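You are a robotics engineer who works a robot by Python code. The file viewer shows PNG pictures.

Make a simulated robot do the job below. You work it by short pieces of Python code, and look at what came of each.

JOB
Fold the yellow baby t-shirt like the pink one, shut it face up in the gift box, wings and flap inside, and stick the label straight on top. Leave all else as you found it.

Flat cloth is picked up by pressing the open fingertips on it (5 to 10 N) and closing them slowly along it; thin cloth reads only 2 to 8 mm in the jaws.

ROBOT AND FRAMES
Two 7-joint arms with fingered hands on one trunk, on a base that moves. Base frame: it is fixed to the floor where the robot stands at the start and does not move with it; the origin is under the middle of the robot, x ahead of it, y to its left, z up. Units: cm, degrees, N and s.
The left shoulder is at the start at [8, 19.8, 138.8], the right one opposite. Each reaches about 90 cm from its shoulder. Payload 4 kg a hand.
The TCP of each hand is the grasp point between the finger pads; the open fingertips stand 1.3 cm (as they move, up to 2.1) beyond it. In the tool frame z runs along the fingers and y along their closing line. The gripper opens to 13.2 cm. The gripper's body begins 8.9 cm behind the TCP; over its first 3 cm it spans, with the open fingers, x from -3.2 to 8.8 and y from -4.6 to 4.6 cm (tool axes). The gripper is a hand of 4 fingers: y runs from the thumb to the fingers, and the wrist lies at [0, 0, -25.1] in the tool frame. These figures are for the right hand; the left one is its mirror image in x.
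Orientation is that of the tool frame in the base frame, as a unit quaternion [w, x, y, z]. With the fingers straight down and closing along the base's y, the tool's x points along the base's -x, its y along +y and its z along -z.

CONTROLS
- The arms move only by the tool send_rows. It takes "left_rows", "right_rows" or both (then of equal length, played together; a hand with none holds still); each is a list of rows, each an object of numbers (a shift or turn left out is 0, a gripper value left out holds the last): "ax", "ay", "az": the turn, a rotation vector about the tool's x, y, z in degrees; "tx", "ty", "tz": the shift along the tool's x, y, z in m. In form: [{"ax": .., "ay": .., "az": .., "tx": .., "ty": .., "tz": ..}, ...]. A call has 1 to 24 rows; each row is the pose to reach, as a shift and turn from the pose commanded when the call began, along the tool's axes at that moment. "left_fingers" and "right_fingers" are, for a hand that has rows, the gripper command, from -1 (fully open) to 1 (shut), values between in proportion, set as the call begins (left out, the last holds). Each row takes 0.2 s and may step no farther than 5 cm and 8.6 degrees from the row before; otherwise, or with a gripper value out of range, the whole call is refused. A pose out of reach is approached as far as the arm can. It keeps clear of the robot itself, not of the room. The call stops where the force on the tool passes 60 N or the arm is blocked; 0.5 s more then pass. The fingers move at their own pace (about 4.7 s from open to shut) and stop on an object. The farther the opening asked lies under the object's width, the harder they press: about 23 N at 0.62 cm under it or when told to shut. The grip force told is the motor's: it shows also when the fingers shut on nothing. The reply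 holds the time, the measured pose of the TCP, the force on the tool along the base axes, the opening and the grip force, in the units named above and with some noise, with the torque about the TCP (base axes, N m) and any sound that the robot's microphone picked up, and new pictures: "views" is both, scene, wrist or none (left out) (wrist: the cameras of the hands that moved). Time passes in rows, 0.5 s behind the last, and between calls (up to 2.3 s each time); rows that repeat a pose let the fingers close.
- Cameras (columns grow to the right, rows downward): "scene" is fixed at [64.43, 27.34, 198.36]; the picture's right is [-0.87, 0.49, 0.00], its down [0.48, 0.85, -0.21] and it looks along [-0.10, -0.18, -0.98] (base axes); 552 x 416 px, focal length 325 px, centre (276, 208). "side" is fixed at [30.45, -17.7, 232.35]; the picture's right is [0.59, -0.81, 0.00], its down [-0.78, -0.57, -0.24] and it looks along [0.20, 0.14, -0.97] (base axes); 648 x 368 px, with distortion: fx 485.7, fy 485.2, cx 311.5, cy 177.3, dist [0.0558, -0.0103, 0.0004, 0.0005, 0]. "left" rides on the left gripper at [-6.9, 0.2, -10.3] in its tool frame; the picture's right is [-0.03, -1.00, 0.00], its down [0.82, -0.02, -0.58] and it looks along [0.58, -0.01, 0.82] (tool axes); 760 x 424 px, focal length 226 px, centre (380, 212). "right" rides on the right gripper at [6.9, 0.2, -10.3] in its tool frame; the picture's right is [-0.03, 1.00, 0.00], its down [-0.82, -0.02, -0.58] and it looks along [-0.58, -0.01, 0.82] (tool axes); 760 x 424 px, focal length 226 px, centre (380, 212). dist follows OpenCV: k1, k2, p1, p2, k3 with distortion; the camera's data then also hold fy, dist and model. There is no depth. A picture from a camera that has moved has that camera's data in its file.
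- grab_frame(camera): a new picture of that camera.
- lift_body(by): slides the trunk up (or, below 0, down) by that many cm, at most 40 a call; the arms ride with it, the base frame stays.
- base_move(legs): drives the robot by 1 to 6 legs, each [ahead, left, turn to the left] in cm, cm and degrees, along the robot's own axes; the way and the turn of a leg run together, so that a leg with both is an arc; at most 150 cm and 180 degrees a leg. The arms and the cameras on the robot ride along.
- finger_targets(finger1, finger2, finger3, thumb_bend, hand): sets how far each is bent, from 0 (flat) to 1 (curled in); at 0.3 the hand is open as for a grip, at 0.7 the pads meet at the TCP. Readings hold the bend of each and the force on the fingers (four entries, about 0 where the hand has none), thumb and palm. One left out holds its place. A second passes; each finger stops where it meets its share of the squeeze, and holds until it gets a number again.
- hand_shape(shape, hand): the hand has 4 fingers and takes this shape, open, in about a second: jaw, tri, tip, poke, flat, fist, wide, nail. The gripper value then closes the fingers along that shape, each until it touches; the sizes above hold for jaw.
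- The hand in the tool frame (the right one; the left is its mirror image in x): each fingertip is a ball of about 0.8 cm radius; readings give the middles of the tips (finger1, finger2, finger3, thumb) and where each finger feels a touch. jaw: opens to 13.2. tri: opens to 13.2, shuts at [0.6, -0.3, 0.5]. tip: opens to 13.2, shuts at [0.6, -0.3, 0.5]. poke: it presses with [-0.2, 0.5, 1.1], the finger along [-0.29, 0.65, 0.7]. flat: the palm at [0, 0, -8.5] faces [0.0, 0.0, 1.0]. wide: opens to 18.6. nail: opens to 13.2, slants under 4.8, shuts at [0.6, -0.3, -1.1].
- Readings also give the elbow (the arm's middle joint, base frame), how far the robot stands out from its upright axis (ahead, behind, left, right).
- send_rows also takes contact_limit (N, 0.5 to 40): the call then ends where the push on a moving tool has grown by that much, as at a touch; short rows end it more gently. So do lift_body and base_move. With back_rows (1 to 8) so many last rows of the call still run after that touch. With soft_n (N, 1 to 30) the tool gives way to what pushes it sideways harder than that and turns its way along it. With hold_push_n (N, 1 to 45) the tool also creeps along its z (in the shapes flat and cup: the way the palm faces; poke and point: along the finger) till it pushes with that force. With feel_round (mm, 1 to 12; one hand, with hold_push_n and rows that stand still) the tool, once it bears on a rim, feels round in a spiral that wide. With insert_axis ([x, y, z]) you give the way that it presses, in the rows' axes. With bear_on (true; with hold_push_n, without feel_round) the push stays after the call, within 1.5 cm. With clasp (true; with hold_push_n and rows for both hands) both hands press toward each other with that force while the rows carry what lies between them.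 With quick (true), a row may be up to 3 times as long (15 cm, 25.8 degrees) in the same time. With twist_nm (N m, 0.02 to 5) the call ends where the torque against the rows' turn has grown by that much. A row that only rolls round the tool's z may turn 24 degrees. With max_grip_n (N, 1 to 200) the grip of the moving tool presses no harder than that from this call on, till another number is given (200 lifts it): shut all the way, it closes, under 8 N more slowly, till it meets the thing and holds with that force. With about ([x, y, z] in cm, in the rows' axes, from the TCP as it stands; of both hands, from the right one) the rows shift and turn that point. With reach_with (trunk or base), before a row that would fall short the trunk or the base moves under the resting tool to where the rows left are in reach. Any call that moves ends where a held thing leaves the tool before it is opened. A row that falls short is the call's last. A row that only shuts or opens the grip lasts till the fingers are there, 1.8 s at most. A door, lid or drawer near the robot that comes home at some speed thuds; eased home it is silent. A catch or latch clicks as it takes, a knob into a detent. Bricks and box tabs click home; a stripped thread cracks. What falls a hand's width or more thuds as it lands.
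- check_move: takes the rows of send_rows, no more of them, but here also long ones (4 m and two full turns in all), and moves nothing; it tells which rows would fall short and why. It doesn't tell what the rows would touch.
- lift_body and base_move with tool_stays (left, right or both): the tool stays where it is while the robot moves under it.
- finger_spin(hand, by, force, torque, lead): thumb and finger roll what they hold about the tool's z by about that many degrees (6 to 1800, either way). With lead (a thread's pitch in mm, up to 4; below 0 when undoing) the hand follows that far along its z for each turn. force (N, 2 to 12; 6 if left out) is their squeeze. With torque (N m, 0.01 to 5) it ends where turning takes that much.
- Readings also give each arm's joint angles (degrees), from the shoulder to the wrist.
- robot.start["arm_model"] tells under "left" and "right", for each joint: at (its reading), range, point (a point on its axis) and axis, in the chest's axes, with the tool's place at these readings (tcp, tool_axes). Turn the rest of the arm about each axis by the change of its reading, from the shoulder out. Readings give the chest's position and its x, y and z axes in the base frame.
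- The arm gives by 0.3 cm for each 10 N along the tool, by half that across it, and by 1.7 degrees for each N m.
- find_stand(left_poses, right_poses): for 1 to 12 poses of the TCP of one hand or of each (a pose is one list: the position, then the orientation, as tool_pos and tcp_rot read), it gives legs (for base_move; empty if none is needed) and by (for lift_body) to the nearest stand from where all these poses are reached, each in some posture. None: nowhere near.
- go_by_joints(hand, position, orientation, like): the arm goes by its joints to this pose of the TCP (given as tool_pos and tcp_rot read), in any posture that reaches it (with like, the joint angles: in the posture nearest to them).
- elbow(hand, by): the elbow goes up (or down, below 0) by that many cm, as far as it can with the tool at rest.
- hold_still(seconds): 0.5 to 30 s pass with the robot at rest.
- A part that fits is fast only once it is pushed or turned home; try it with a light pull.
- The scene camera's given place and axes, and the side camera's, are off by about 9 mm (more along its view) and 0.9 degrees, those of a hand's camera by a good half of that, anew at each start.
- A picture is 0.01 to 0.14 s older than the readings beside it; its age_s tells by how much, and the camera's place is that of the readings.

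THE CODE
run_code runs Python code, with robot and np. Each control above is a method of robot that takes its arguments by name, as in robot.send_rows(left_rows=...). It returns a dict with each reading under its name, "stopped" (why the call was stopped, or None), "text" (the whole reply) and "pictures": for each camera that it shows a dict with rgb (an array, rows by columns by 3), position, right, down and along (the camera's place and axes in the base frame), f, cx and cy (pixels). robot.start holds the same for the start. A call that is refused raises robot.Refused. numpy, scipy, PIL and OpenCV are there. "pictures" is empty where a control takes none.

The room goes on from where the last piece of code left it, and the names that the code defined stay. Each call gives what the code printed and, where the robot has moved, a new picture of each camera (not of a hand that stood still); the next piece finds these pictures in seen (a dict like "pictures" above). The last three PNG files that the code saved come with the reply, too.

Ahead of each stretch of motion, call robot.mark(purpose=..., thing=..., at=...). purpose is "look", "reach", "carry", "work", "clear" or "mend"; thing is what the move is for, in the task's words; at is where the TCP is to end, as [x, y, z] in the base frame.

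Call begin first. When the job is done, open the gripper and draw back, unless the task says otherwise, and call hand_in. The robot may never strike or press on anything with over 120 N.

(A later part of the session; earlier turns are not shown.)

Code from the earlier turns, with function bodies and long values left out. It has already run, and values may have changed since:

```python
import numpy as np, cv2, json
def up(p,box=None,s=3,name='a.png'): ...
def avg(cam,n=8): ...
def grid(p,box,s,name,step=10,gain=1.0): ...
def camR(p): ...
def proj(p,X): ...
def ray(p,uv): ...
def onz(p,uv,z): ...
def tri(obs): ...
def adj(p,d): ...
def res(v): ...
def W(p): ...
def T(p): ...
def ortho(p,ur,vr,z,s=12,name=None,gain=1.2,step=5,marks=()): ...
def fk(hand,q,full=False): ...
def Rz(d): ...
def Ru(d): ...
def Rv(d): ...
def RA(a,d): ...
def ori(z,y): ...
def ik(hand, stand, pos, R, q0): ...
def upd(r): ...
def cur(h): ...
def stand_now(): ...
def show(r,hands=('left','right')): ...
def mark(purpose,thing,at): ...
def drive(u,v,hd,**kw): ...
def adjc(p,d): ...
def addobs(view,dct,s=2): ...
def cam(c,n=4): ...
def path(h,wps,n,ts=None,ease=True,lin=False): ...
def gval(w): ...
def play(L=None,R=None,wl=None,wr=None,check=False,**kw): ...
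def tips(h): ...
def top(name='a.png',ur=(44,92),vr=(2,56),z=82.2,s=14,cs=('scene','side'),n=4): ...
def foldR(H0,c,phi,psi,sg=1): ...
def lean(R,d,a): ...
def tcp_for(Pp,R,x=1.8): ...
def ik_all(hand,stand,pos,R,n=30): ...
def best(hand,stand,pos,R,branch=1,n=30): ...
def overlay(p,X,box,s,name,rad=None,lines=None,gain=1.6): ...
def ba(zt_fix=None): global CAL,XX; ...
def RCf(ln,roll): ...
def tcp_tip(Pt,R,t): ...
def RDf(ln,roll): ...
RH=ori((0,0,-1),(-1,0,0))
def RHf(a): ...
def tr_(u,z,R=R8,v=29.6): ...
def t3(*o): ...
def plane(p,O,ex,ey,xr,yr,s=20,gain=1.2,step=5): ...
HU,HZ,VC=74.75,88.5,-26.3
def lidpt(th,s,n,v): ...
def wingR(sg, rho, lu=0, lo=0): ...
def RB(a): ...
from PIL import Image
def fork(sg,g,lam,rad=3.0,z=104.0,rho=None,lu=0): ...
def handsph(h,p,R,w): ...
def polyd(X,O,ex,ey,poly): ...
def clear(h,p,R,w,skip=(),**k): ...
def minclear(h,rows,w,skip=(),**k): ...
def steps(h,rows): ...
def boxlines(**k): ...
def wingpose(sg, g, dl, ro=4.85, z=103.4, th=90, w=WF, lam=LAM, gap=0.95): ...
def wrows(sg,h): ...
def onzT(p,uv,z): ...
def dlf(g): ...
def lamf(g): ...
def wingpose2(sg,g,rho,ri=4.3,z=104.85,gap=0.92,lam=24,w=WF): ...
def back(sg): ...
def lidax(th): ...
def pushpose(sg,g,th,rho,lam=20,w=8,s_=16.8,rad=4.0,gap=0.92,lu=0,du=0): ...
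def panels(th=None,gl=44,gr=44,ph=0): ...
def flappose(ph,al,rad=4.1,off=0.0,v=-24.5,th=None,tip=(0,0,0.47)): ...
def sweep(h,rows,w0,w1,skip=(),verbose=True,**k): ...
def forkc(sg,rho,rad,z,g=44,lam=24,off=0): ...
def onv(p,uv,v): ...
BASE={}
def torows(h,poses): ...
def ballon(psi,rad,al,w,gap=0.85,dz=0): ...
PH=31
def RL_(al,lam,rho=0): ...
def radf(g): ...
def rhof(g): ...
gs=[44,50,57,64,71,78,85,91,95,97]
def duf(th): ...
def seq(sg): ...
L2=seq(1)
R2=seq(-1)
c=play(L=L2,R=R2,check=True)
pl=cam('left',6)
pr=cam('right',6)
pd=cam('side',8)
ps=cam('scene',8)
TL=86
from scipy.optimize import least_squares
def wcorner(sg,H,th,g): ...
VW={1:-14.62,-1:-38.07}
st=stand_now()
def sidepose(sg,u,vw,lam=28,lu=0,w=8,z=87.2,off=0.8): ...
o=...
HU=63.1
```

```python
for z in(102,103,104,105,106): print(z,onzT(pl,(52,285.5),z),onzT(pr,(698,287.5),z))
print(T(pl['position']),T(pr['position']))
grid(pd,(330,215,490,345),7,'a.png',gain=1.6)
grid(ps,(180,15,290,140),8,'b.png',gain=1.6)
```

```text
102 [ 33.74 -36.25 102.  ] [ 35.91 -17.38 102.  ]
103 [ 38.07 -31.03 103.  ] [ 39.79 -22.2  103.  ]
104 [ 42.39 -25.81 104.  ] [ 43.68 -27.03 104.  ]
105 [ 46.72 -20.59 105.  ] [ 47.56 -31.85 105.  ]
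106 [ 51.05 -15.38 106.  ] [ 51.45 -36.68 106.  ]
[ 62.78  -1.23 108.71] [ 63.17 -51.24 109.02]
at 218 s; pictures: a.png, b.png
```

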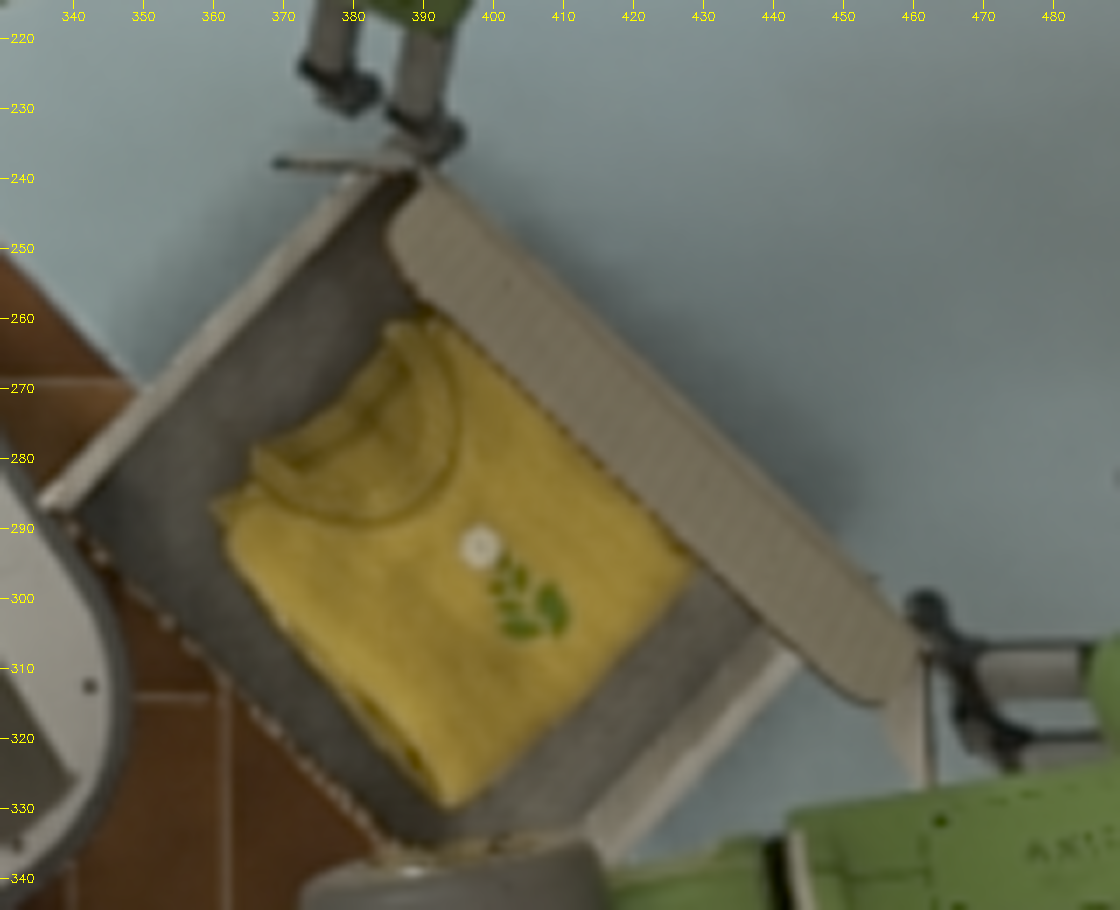

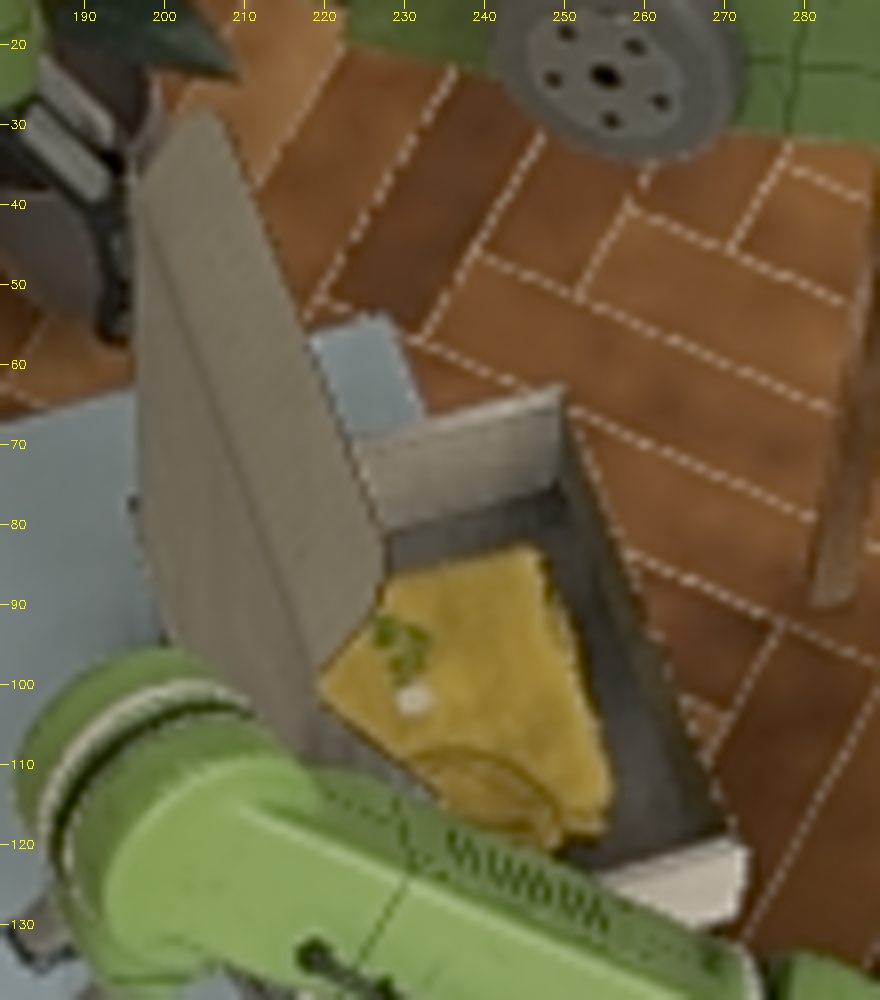

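```python
def rel(h,sg):
    p,R=cur(h)
    return path(h,[(p+np.array([2.3,sg*0.1,0.1]),R),(p+np.array([4.3,sg*1.0,0.2]),R),(p+np.array([4.8,sg*5.5,0.4]),R)],14,ts=[0.4,0.7,1])
Lr=rel('left',1); Rr=rel('right',-1)
c=play(L=Lr,R=Rr,check=True)
if 'short' not in c['text']:
    mark('mend','gift box',Lr[-1][0])
    r=play(L=Lr,R=Rr)
    pl=cam('left',6); pr=cam('right',6); pd=cam('side',8); ps=cam('scene',8)
    o=[ortho(p,(35,80),(-48,-4),88.5,16,gain=1.5) for p in(pd,ps)]
    Image.fromarray(np.hstack(o)).save('c.png')
    HU=63.1; TL=84
    overlay(pl,None,(0,0,560,424),2,'a.png',lines=boxlines(ph=PH,gl=45,gr=45))
    overlay(pr,None,(200,0,760,424),2,'b.png',lines=boxlines(ph=PH,gl=45,gr=45))
```

```text
check: every row is in reach
left fingertips at the last pose, as now bent (base frame): [[63.3, -17.2, 100.7], [63.5, -20.6, 101.9], [73.1, -19.9, 102.0], [72.9, -16.5, 100.7]]
right fingertips at the last pose, as now bent (base frame): [[56.0, -58.4, 100.7], [57.3, -55.3, 102.0], [65.9, -59.2, 101.8], [64.6, -62.3, 100.7]]
t 221.4 stopped None
left pos [ 70.38  -6.04 101.84] z [ 0.08 -0.34 -0.94] y [-0.97 -0.24  0.  ] F [-0.55 -0.91  0.4 ] w 8.0 gf 0.0 ff [0.1, 0.0, 0.0, 0.1, 0.0, 0.0] q [ -6 -22  64  82 140 146 -20]
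right pos [ 70.36 -47.21 101.78] z [ 0.08  0.33 -0.94] y [-0.97  0.24  0.01] F [ 1.71  1.22 -0.1 ] w 8.0 gf 0.2 ff [0.0, 0.0, 0.1, 0.0, 0.0, 0.0] q [ 25   8  68  31 139 149 -76]
at 221 s; pictures: scene, right, left, side, c.png, a.png, b.png
```

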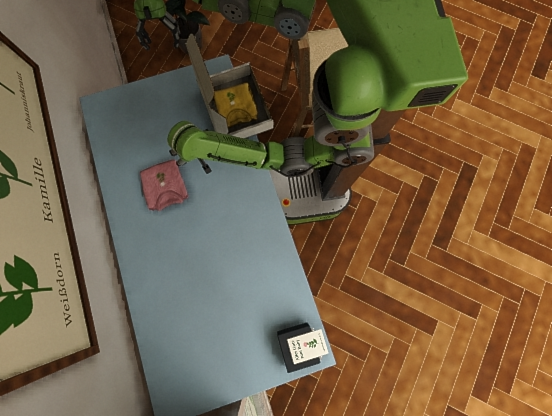

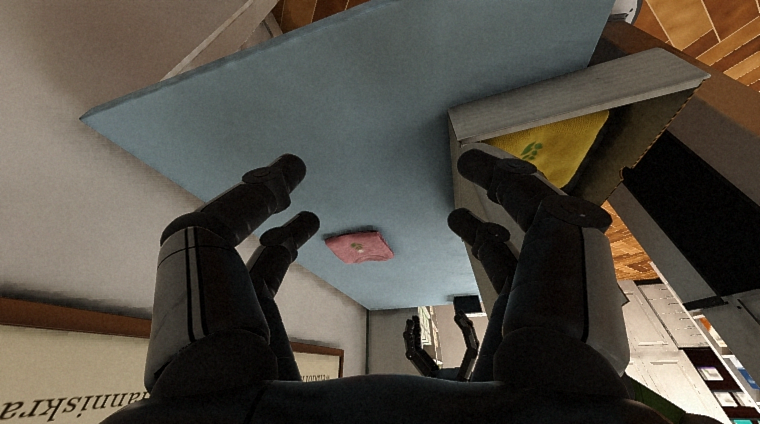

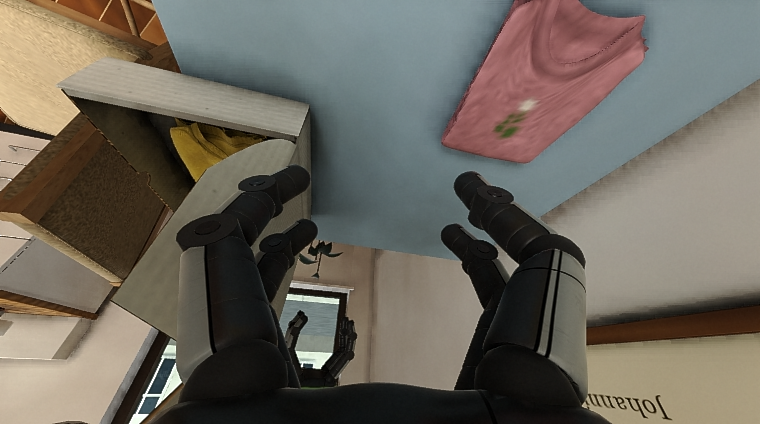

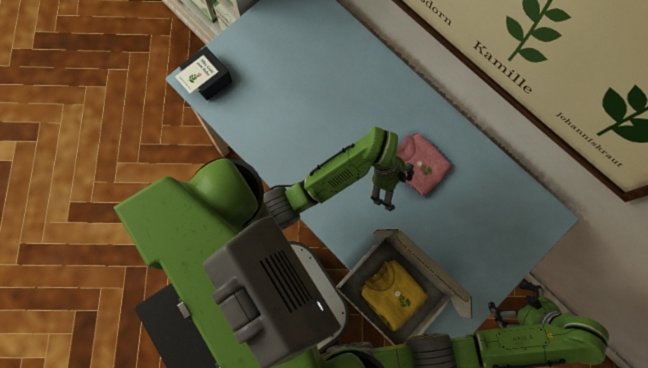

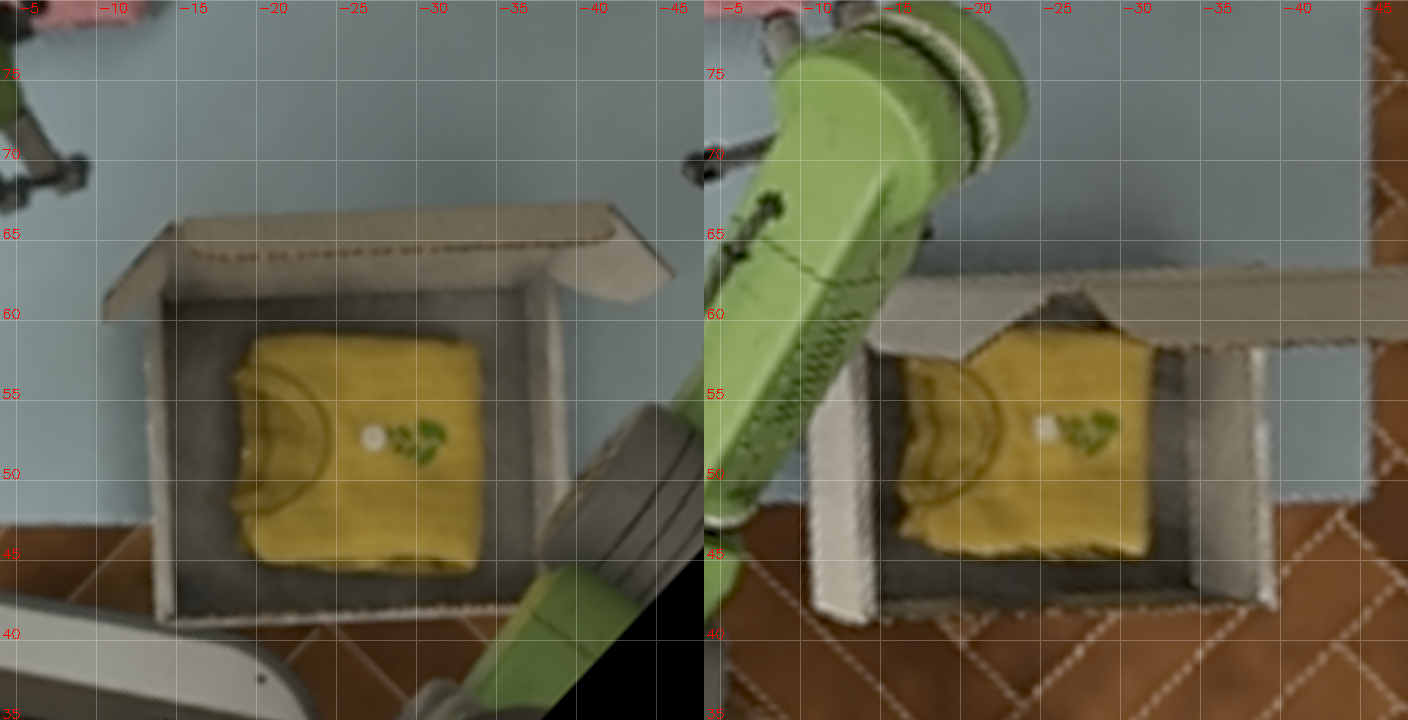

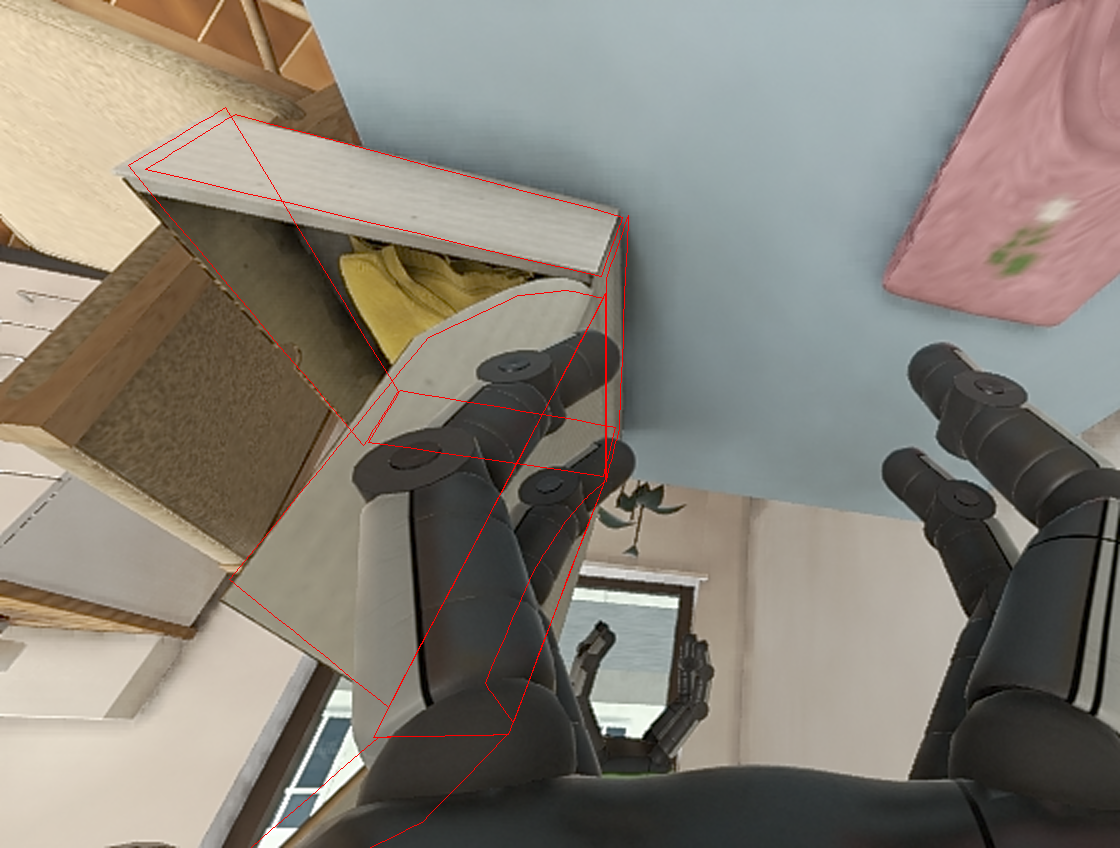

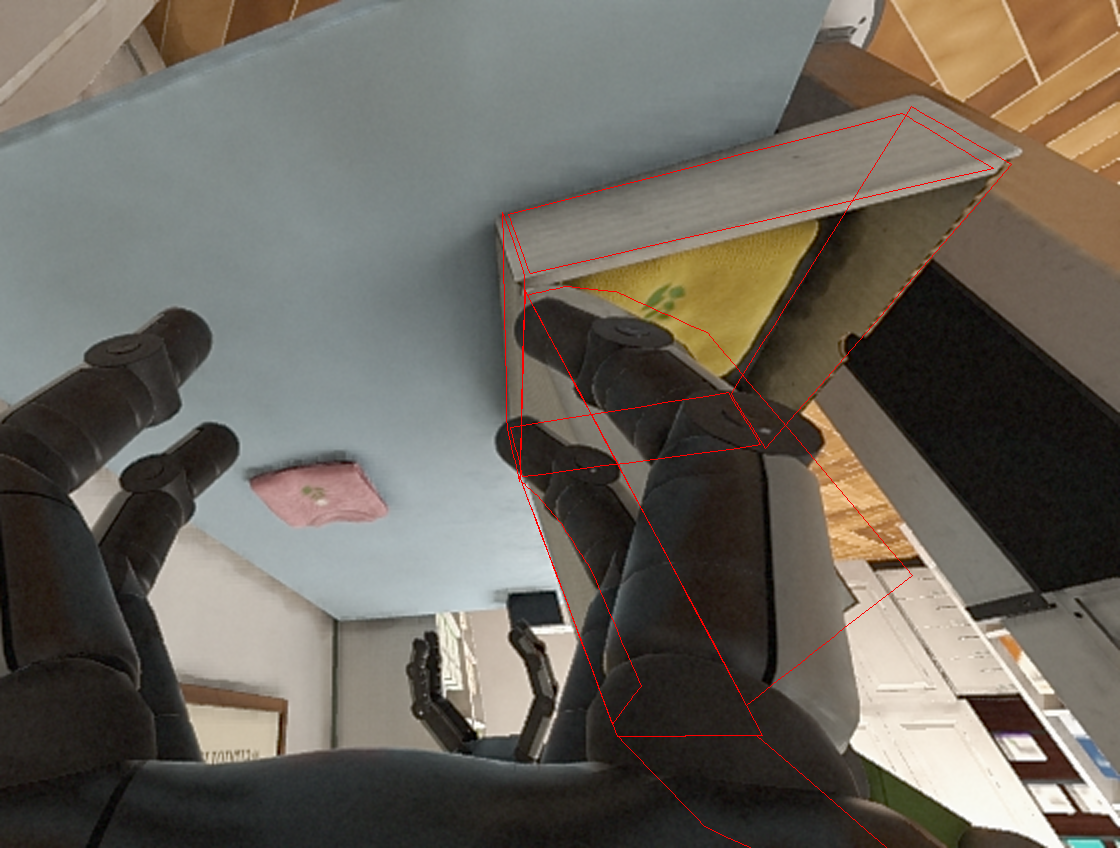

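```python
HU=62.9; TL=85; VW={1:-14.5,-1:-37.95}
st=stand_now(); print(st)
def RP(sg,rho,lam,lo=0): return lean(Rz(sg*rho)@lean(RH,(0,sg),lam),(0,sg),lo)
for h,sg,vw,yaw in(('left',1,-13.8,2.2),('right',-1,-38.75,-2.2)):
    wps=[((63,vw+sg*9.5,99.5),RP(sg,30,12)),((54,vw+sg*7.8,95),RP(sg,62,5)),((51.7,vw+sg*0.6,91.3),RP(sg,88+yaw,8)),((52,vw,87.45),RP(sg,90+yaw,8))]
    for p,R in wps+[((63.5,vw,87.45),RP(sg,90,8))]: print(h,p,best(h,st,p,R))
    rows=path(h,wps,20,ts=[0.25,0.55,0.82,1]); print(steps(h,rows)); sweep(h,rows,8,3.2,ph=31,gl=45,gr=45)
    c=play(**{h[0].upper():rows},check=True)
```

```text
(np.float64(23.611340253821254), np.float64(-5.7496618525161995), np.float64(-10.250093546585717), np.float64(137.38))
left (63, -4.300000000000001, 99.5) (21, array([-15, -42,  70,  92, 131, 143,   2]), array([ 35.,  12., 112.]), array([ 60.,   0., 124.]))
left (54, -6.000000000000001, 95) (19, array([-35, -45,  57, 103, 121, 145,  49]), array([ 32.,  16., 110.]), array([ 52.,  -5., 120.]))
left (51.7, -13.200000000000001, 91.3) (28, array([-52, -38,  57,  90, 123, 133, 101]), array([ 34.,  13., 110.]), array([ 48., -13., 116.]))
left (52, -13.8, 87.45) (36, array([-52, -30,  45,  91, 127, 128, 107]), array([ 35.,  13., 108.]), array([ 49., -14., 112.]))
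left (63.5, -13.8, 87.45) (35, array([-36, -12,  32,  87, 129, 128,  89]), array([ 39.,   8., 107.]), array([ 60., -14., 112.]))
(np.float64(2.2), np.float64(7.97))
left [(0, 'wl', 5.14), (1, 'wl', 4.59), (2, 'wl', 3.92), (3, 'wl', 3.13), (4, 'wl', 2.3), (5, 'wl', 1.69), (6, 'wl', 1.6), (7, 'wl', 2.06), (8, 'wl', 2.67), (9, 'wl', 2.63), (10, 'wl', 2.89), (11, 'wl', 3.09), (12, 'wl', 3.23), (13, 'sl', 2.52), (14, 'sl', 1.99), (15, 'sl', 1.74), (16, 'sl', 1.2), (17, 'sl', 0.9), (18, 'sl', 0.94), (19, 'sl', 1.01)]
check: every row is in reach
left fingertips at the last pose, as now bent (base frame): [[46.4, -27.2, 86.6], [49.9, -27.7, 87.1], [51.3, -18.2, 87.2], [47.7, -17.7, 86.7]]
right (63, -48.25, 99.5) (17, array([ 29, -16,  78,  48, 134, 147, -63]), array([ 37., -34., 117.]), array([ 60., -53., 124.]))
right (54, -46.55, 95) (21, array([ 31, -36,  70,  78, 129, 143, -33]), array([ 30., -28., 112.]), array([ 52., -48., 120.]))
right (51.7, -39.35, 91.3) (28, array([ 22, -37,  41, 109, 134, 136,   4]), array([ 23., -24., 107.]), array([ 48., -40., 116.]))
right (52, -38.75, 87.45) (27, array([ 20, -24,  16, 119, 137, 131,  11]), array([ 23., -24., 105.]), array([ 49., -39., 112.]))
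right (63.5, -38.75, 87.45) (29, array([ 10,  -2,   7, 106, 135, 132,  22]), array([ 32., -28., 104.]), array([ 60., -39., 112.]))
(np.float64(2.2), np.float64(7.33))
right [(0, 'wr', 5.6), (1, 'wr', 4.97), (2, 'wr', 4.22), (3, 'wr', 3.34), (4, 'wr', 2.46), (5, 'wr', 1.78), (6, 'wr', 1.62), (7, 'wr', 2.05), (8, 'wr', 2.67), (9, 'wr', 2.66), (10, 'wr', 2.92), (11, 'wr', 3.14), (12, 'wr', 3.25), (13, 'sr', 2.53), (14, 'sr', 1.9), (15, 'sr', 1.57), (16, 'sr', 1.29), (17, 'sr', 1.06), (18, 'sr', 1.02), (19, 'sr', 1.0)]
check: every row is in reach
right fingertips at the last pose, as now bent (base frame): [[43.3, -42.5, 86.7], [46.8, -42.9, 87.2], [45.5, -52.3, 87.1], [42.0, -51.9, 86.7]]
at 221 s; pictures: scene, side
```

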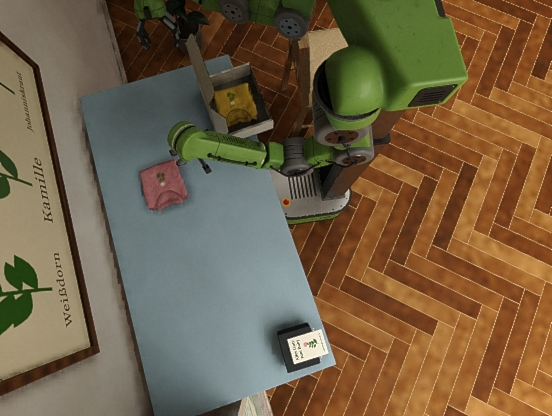

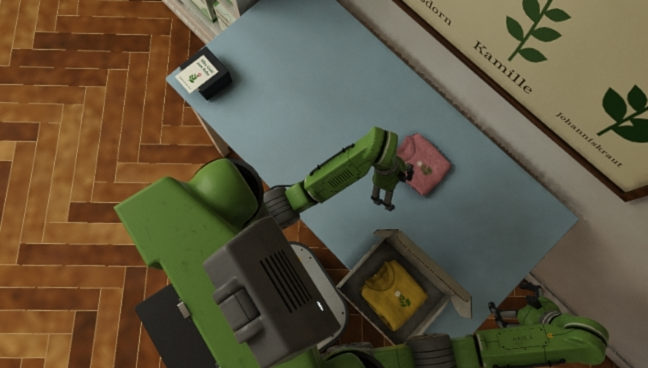

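```python
sg=1; vw=-13.8
wps=[((63,vw+9.7,99.5),RP(1,30,12)),((54,vw+7.8,95),RP(1,62,5)),((51.7,vw+0.5,91.3),RP(1,90.2,8)),((52,vw,87.45),RP(1,92.2,8))]
Lr=path('left',wps,20,ts=[0.25,0.55,0.82,1])
mark('mend','gift box',Lr[-1][0])
r=play(L=Lr,wl=3.0)
pl=cam('left',4); overlay(pl,tips('left'),(0,0,760,424),2,'a.png',lines=boxlines(ph=PH,gl=45,gr=45),rad=0.8)
```

```text
t 225.9 stopped None
left pos [ 52.   -13.73  87.41] z [ 0.14  0.01 -0.99] y [ 0.04 -1.   -0.01] F [-0.11 -1.65  2.5 ] w 2.9 gf 0.1 ff [0.1, 0.0, 0.0, 0.0, 0.0, 0.0] q [-52 -18  24 105 120 137 100]
at 226 s; pictures: scene, left, side, a.png
```

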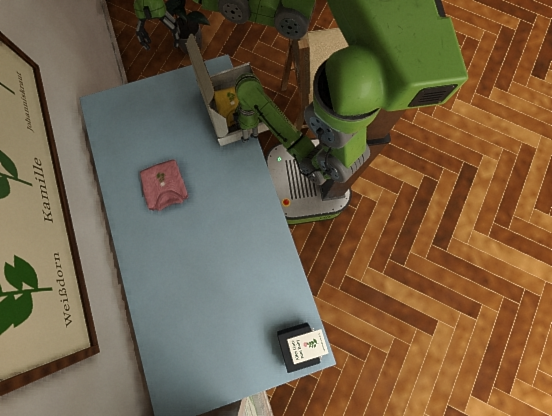

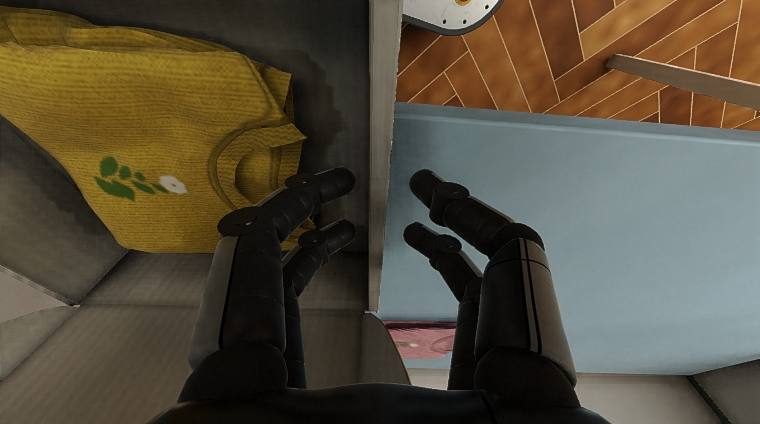

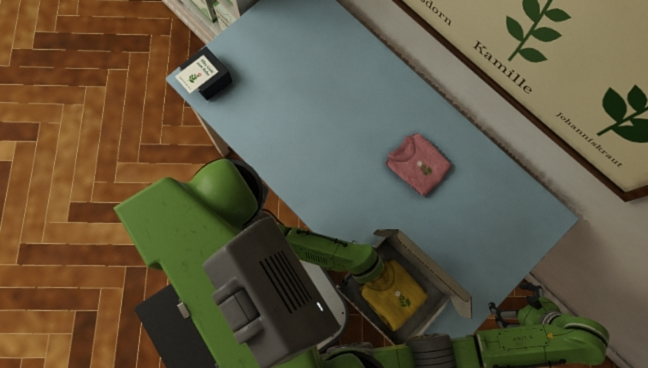

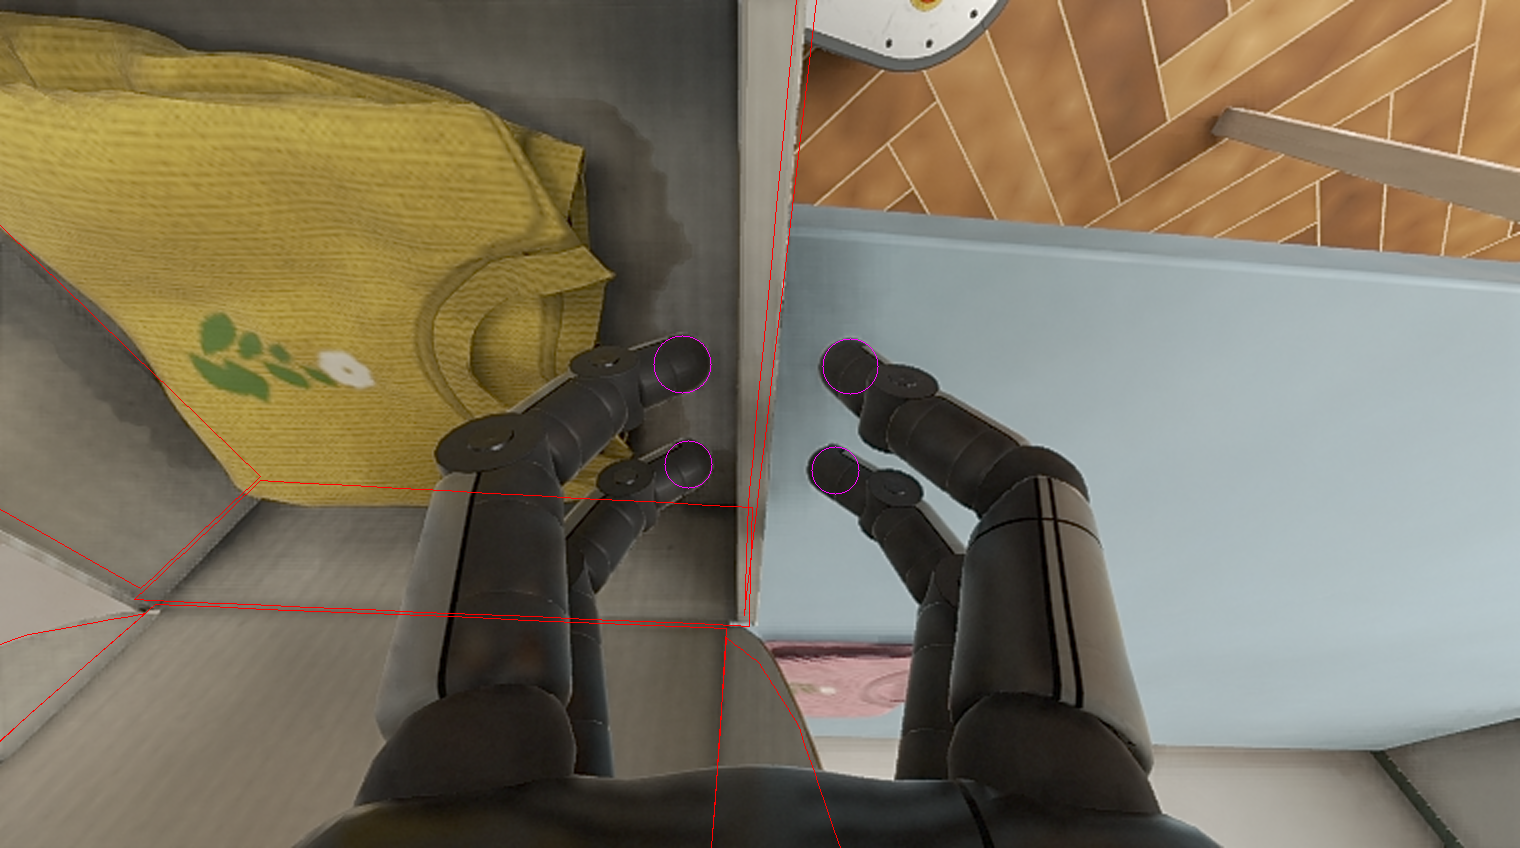

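```python
p0,R0=cur('left')
end=np.array([63.5,-13.85,p0[2]+0.08])
Lr=[(p0,R0)]*6+path('left',[(end,Rz(-2.2)@R0)],16)
c=play(L=Lr,check=True)
if 'short' not in c['text']:
    mark('mend','gift box',end)
    r=play(L=Lr,wl=0,max_grip_n=8)
    print([l for l in r['text'].split('\n') if 'touch' in l or 'torque' in l])
    pl=cam('left',6); pr=cam('right',6); pd=cam('side',8); ps=cam('scene',8)
    o=[ortho(p,(40,85),(-48,-4),88.5,16,gain=1.5) for p in(pd,ps)]
    Image.fromarray(np.hstack(o)).save('c.png')
    HU=74.1; TL=85.5; VW={1:-14.6,-1:-38.05}
    overlay(pl,None,(0,0,560,424),2,'a.png',lines=boxlines(ph=PH,gl=45,gr=45))
    overlay(pr,None,(200,0,760,424),2,'b.png',lines=boxlines(ph=PH,gl=45,gr=45))
```

```text
check: every row is in reach
left fingertips at the last pose, as now bent (base frame): [[58.0, -26.8, 86.8], [61.5, -27.5, 87.2], [62.3, -22.9, 87.3], [58.8, -22.3, 86.7]]
t 232.0 stopped None
left pos [ 63.52 -13.87  87.49] z [ 0.14  0.   -0.99] y [-0. -1. -0.] F [-0.81 -1.16  1.6 ] w 0.15 gf 7.9 ff [8.5, 7.9, 6.4, 0.0, 10.0, 0.1] q [-36  -6  22  94 126 132  86]
['left_wrist_torque: [0.32, -0.01, -0.08]', 'left_touch: [[-1.83, 0.58, 0.53], [1.82, 0.71, 0.59], [1.81, -0.24, 0.52], [-1.76, -0.43, 0.6]]', 'right_wrist_torque: [0.12, 0.45, 0.31]']
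at 232 s; pictures: scene, left, side, c.png, a.png, b.png
```

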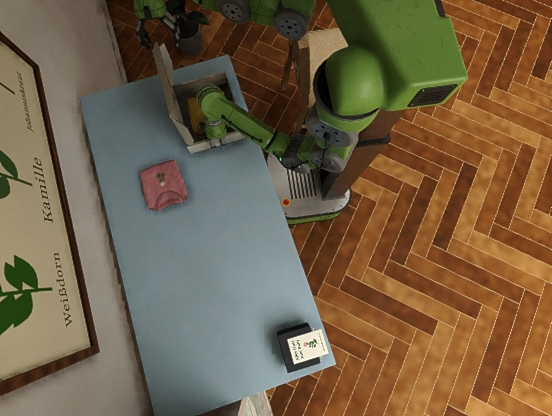

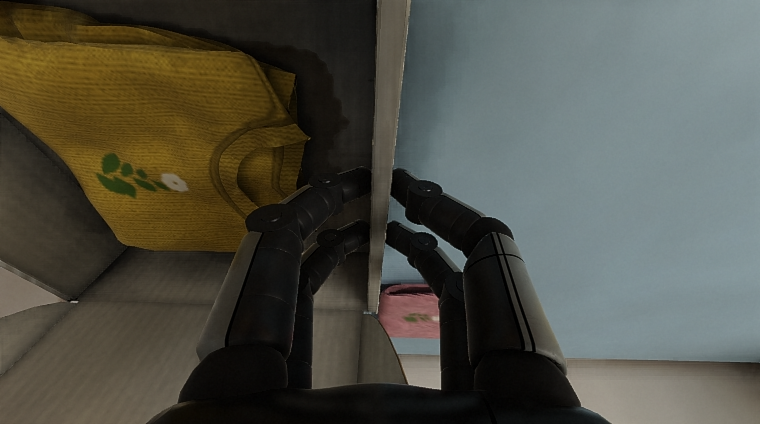

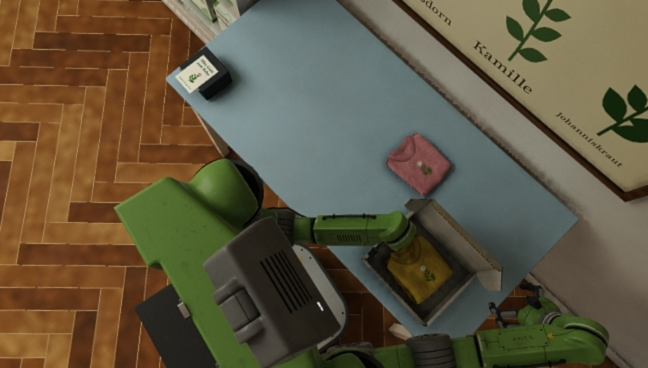

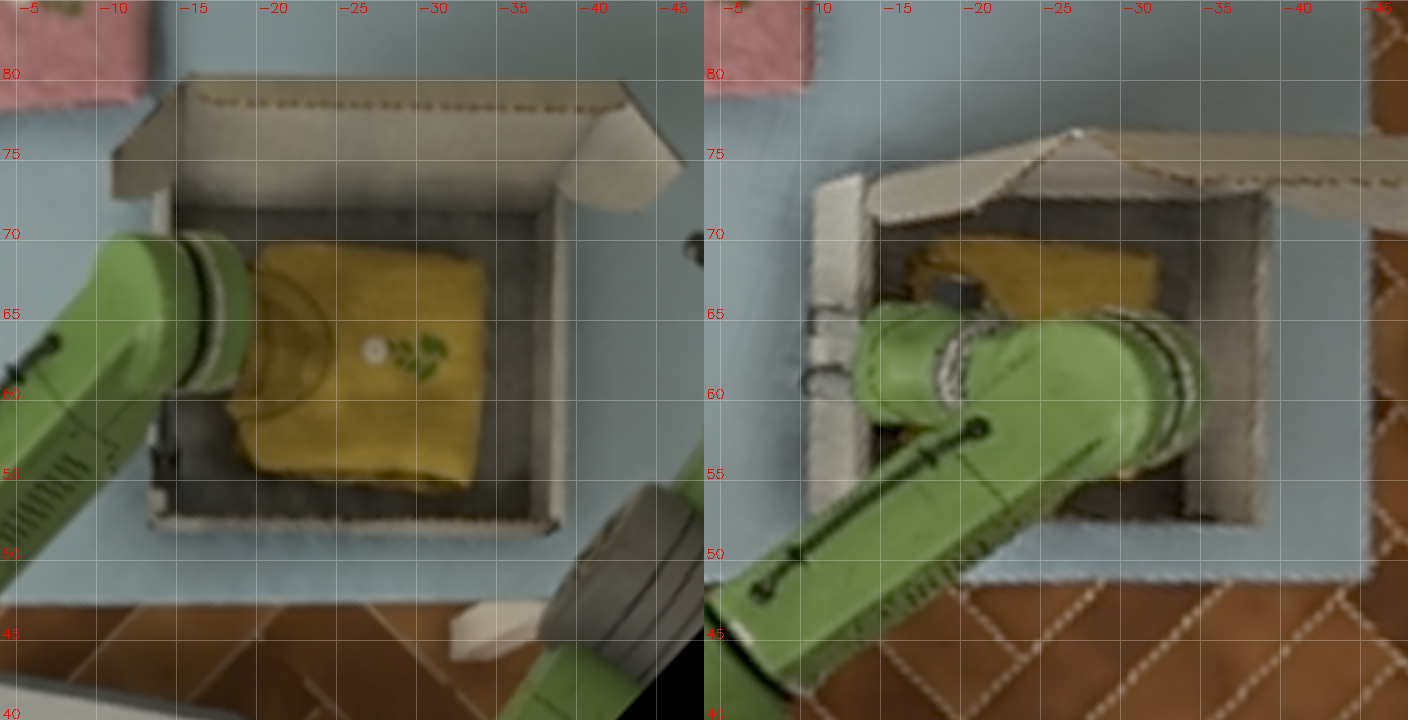

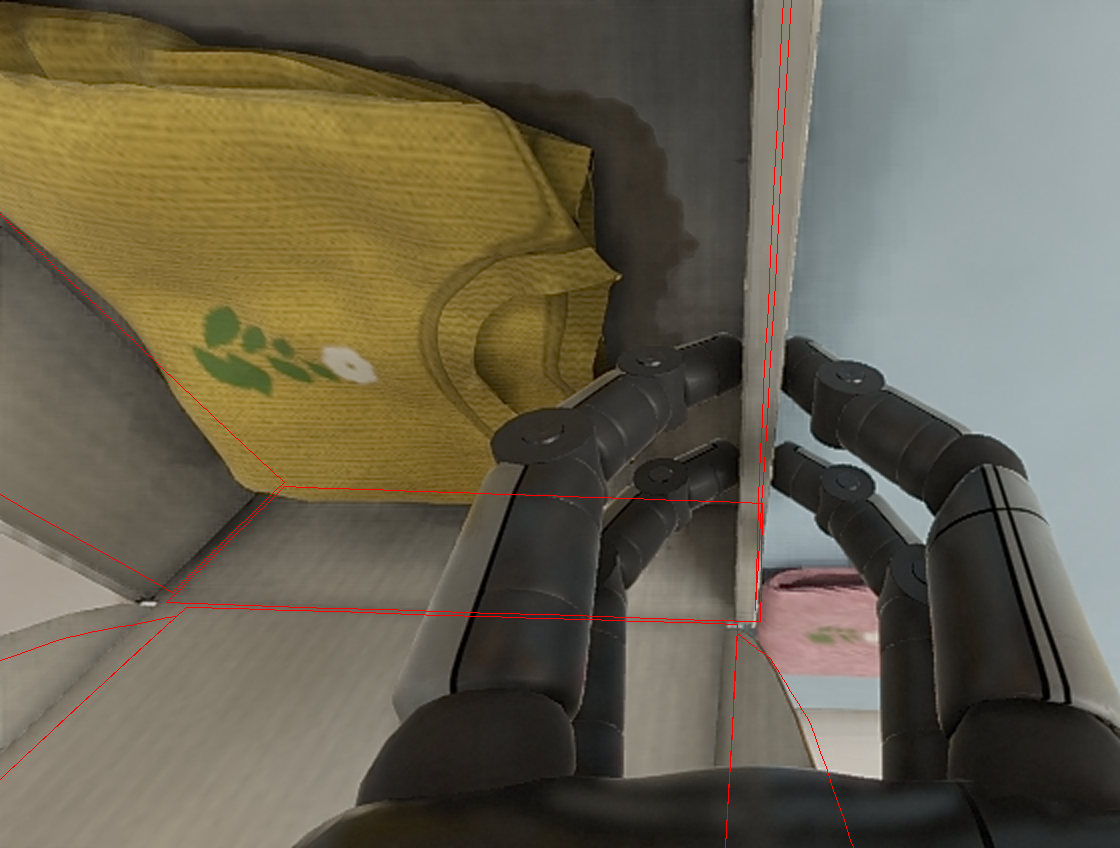

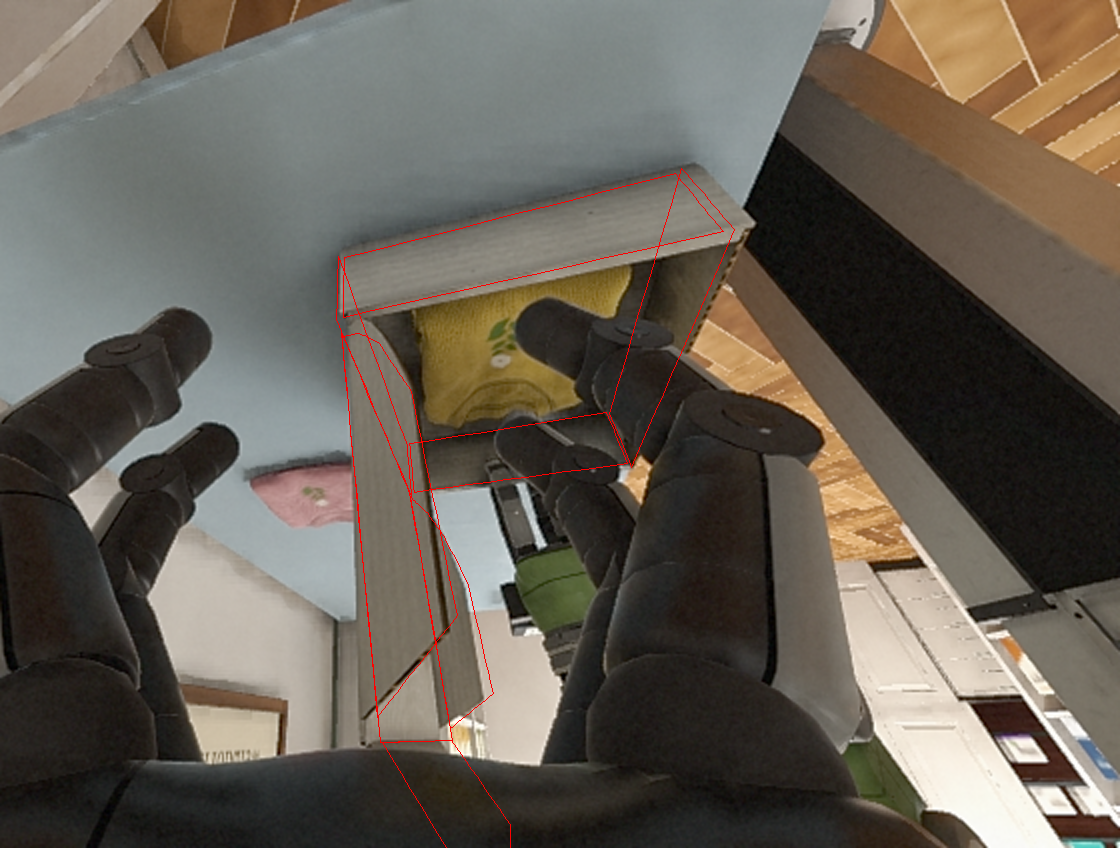

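```python
HU=73.9; TL=86.8; VW={1:-14.75,-1:-38.2}
def wframe(sg,g,th,s_,du=0):
    s,n=lidax(th); ev=np.array([0,sg,0.]); G=np.radians(g)
    return np.array([HU+du,VW[sg],HZ])+s_*s, ev*np.cos(G)+n*np.sin(G), ev*np.sin(G)-n*np.cos(G)
def pinchpose(sg,g,rho,rad=4.0,th=None,s_=16.4,lam=22,off=0):
    O,d,no=wframe(sg,g,TL if th is None else th,s_); R=Rz(sg*rho)@lean(RH,(0,sg),lam)
    return tcp_tip(O+rad*d+off*no,R,(1.8*sg,0,0.47)),R
p0,R0=cur('left')
pl_,Rl_=pinchpose(1,44,32,rad=7.6); pr_,Rr_=pinchpose(-1,44,32,rad=7.6); print(pl_,pr_)
Lr=[(p0,R0)]*4+path('left',[(p0+np.array([-0.2,0.05,3.6]),RP(1,87,9)),((62.6,-10.2,96.5),RP(1,68,13)),((64.0,-7.6,102),RP(1,46,19)),(pl_,Rl_)],16,ts=[0.22,0.52,0.8,1])
Rr=path('right',[(pr_,Rr_)],20)
print(steps('left',Lr),steps('right',Rr))
sweep('left',Lr,0.15,2.6,ph=31); sweep('right',Rr,8,2.6,ph=31)
c=play(L=Lr,R=Rr,check=True)
if 'short' not in c['text']:
    mark('reach','wings of the gift box',pl_)
    r=play(L=Lr,R=Rr,wl=2.6,wr=2.6)
    pl=cam('left',6); pr=cam('right',6); pd=cam('side',6)
    overlay(pl,None,(60,0,560,424),2,'a.png',lines=boxlines(ph=PH))
    overlay(pr,None,(200,0,700,424),2,'b.png',lines=boxlines(ph=PH))
    overlay(pd,None,(340,160,560,350),5,'c.png',lines=boxlines(ph=PH))
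```

```text
[ 66.74  -7.72 104.34] [ 66.74 -45.23 104.34]
(np.float64(1.91), np.float64(6.47)) (np.float64(0.3), np.float64(1.13))
left [(0, 'sl', -0.27), (1, 'sl', 0.01), (2, 'sl', 0.29), (3, 'sl', 0.57), (4, 'sl', 0.76), (5, 'sl', 0.81), (6, 'sl', 1.03), (7, 'sl', 1.52), (8, 'sl', 2.18), (9, 'sl', 3.16), (10, 'wl', 4.31), (11, 'wl', 4.25), (12, 'wl', 4.24), (13, 'wl', 4.2), (14, 'wl', 3.99), (15, 'wl', 3.59), (16, 'wl', 3.06), (17, 'wl', 2.53), (18, 'wl', 2.12), (19, 'wl', 1.89)]
right [(0, 'wr', 2.99), (1, 'wr', 2.82), (2, 'wr', 2.66), (3, 'wr', 2.51), (4, 'wr', 2.36), (5, 'wr', 2.22), (6, 'wr', 2.09), (7, 'wr', 1.97), (8, 'wr', 1.86), (9, 'wr', 1.81), (10, 'wr', 1.85), (11, 'wr', 1.9), (12, 'wr', 1.97), (13, 'wr', 2.05), (14, 'wr', 2.14), (15, 'wr', 2.14), (16, 'wr', 2.05), (17, 'wr', 1.98), (18, 'wr', 1.93), (19, 'wr', 1.89)]
check: every row is in reach
left fingertips at the last pose, as now bent (base frame): [[62.7, -18.5, 103.2], [63.8, -21.6, 104.5], [65.7, -20.8, 104.6], [64.5, -17.7, 103.2]]
right fingertips at the last pose, as now bent (base frame): [[53.2, -54.3, 103.2], [55.4, -51.7, 104.5], [62.4, -58.1, 104.5], [60.2, -60.6, 103.2]]
t 236.7 stopped None
left pos [ 66.61  -7.73 104.42] z [ 0.2  -0.32 -0.93] y [-0.85 -0.53  0.  ] F [ 0.44 -2.46  1.3 ] w 2.6 gf 0.1 ff [0.0, 0.0, 0.0, 0.0, 0.0, 0.0] q [-14 -26  57 102 131 150   2]
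right pos [ 66.72 -45.18 104.37] z [ 0.2   0.32 -0.93] y [-0.85  0.53 -0.  ] F [ 1.08  0.19 -0.4 ] w 2.5 gf 0.1 ff [0.1, 0.1, 0.1, 0.1, 0.0, 0.0] q [ 28 -10  79  47 138 156 -62]
at 237 s; pictures: scene, right, left, side, a.png, b.png, c.png
```

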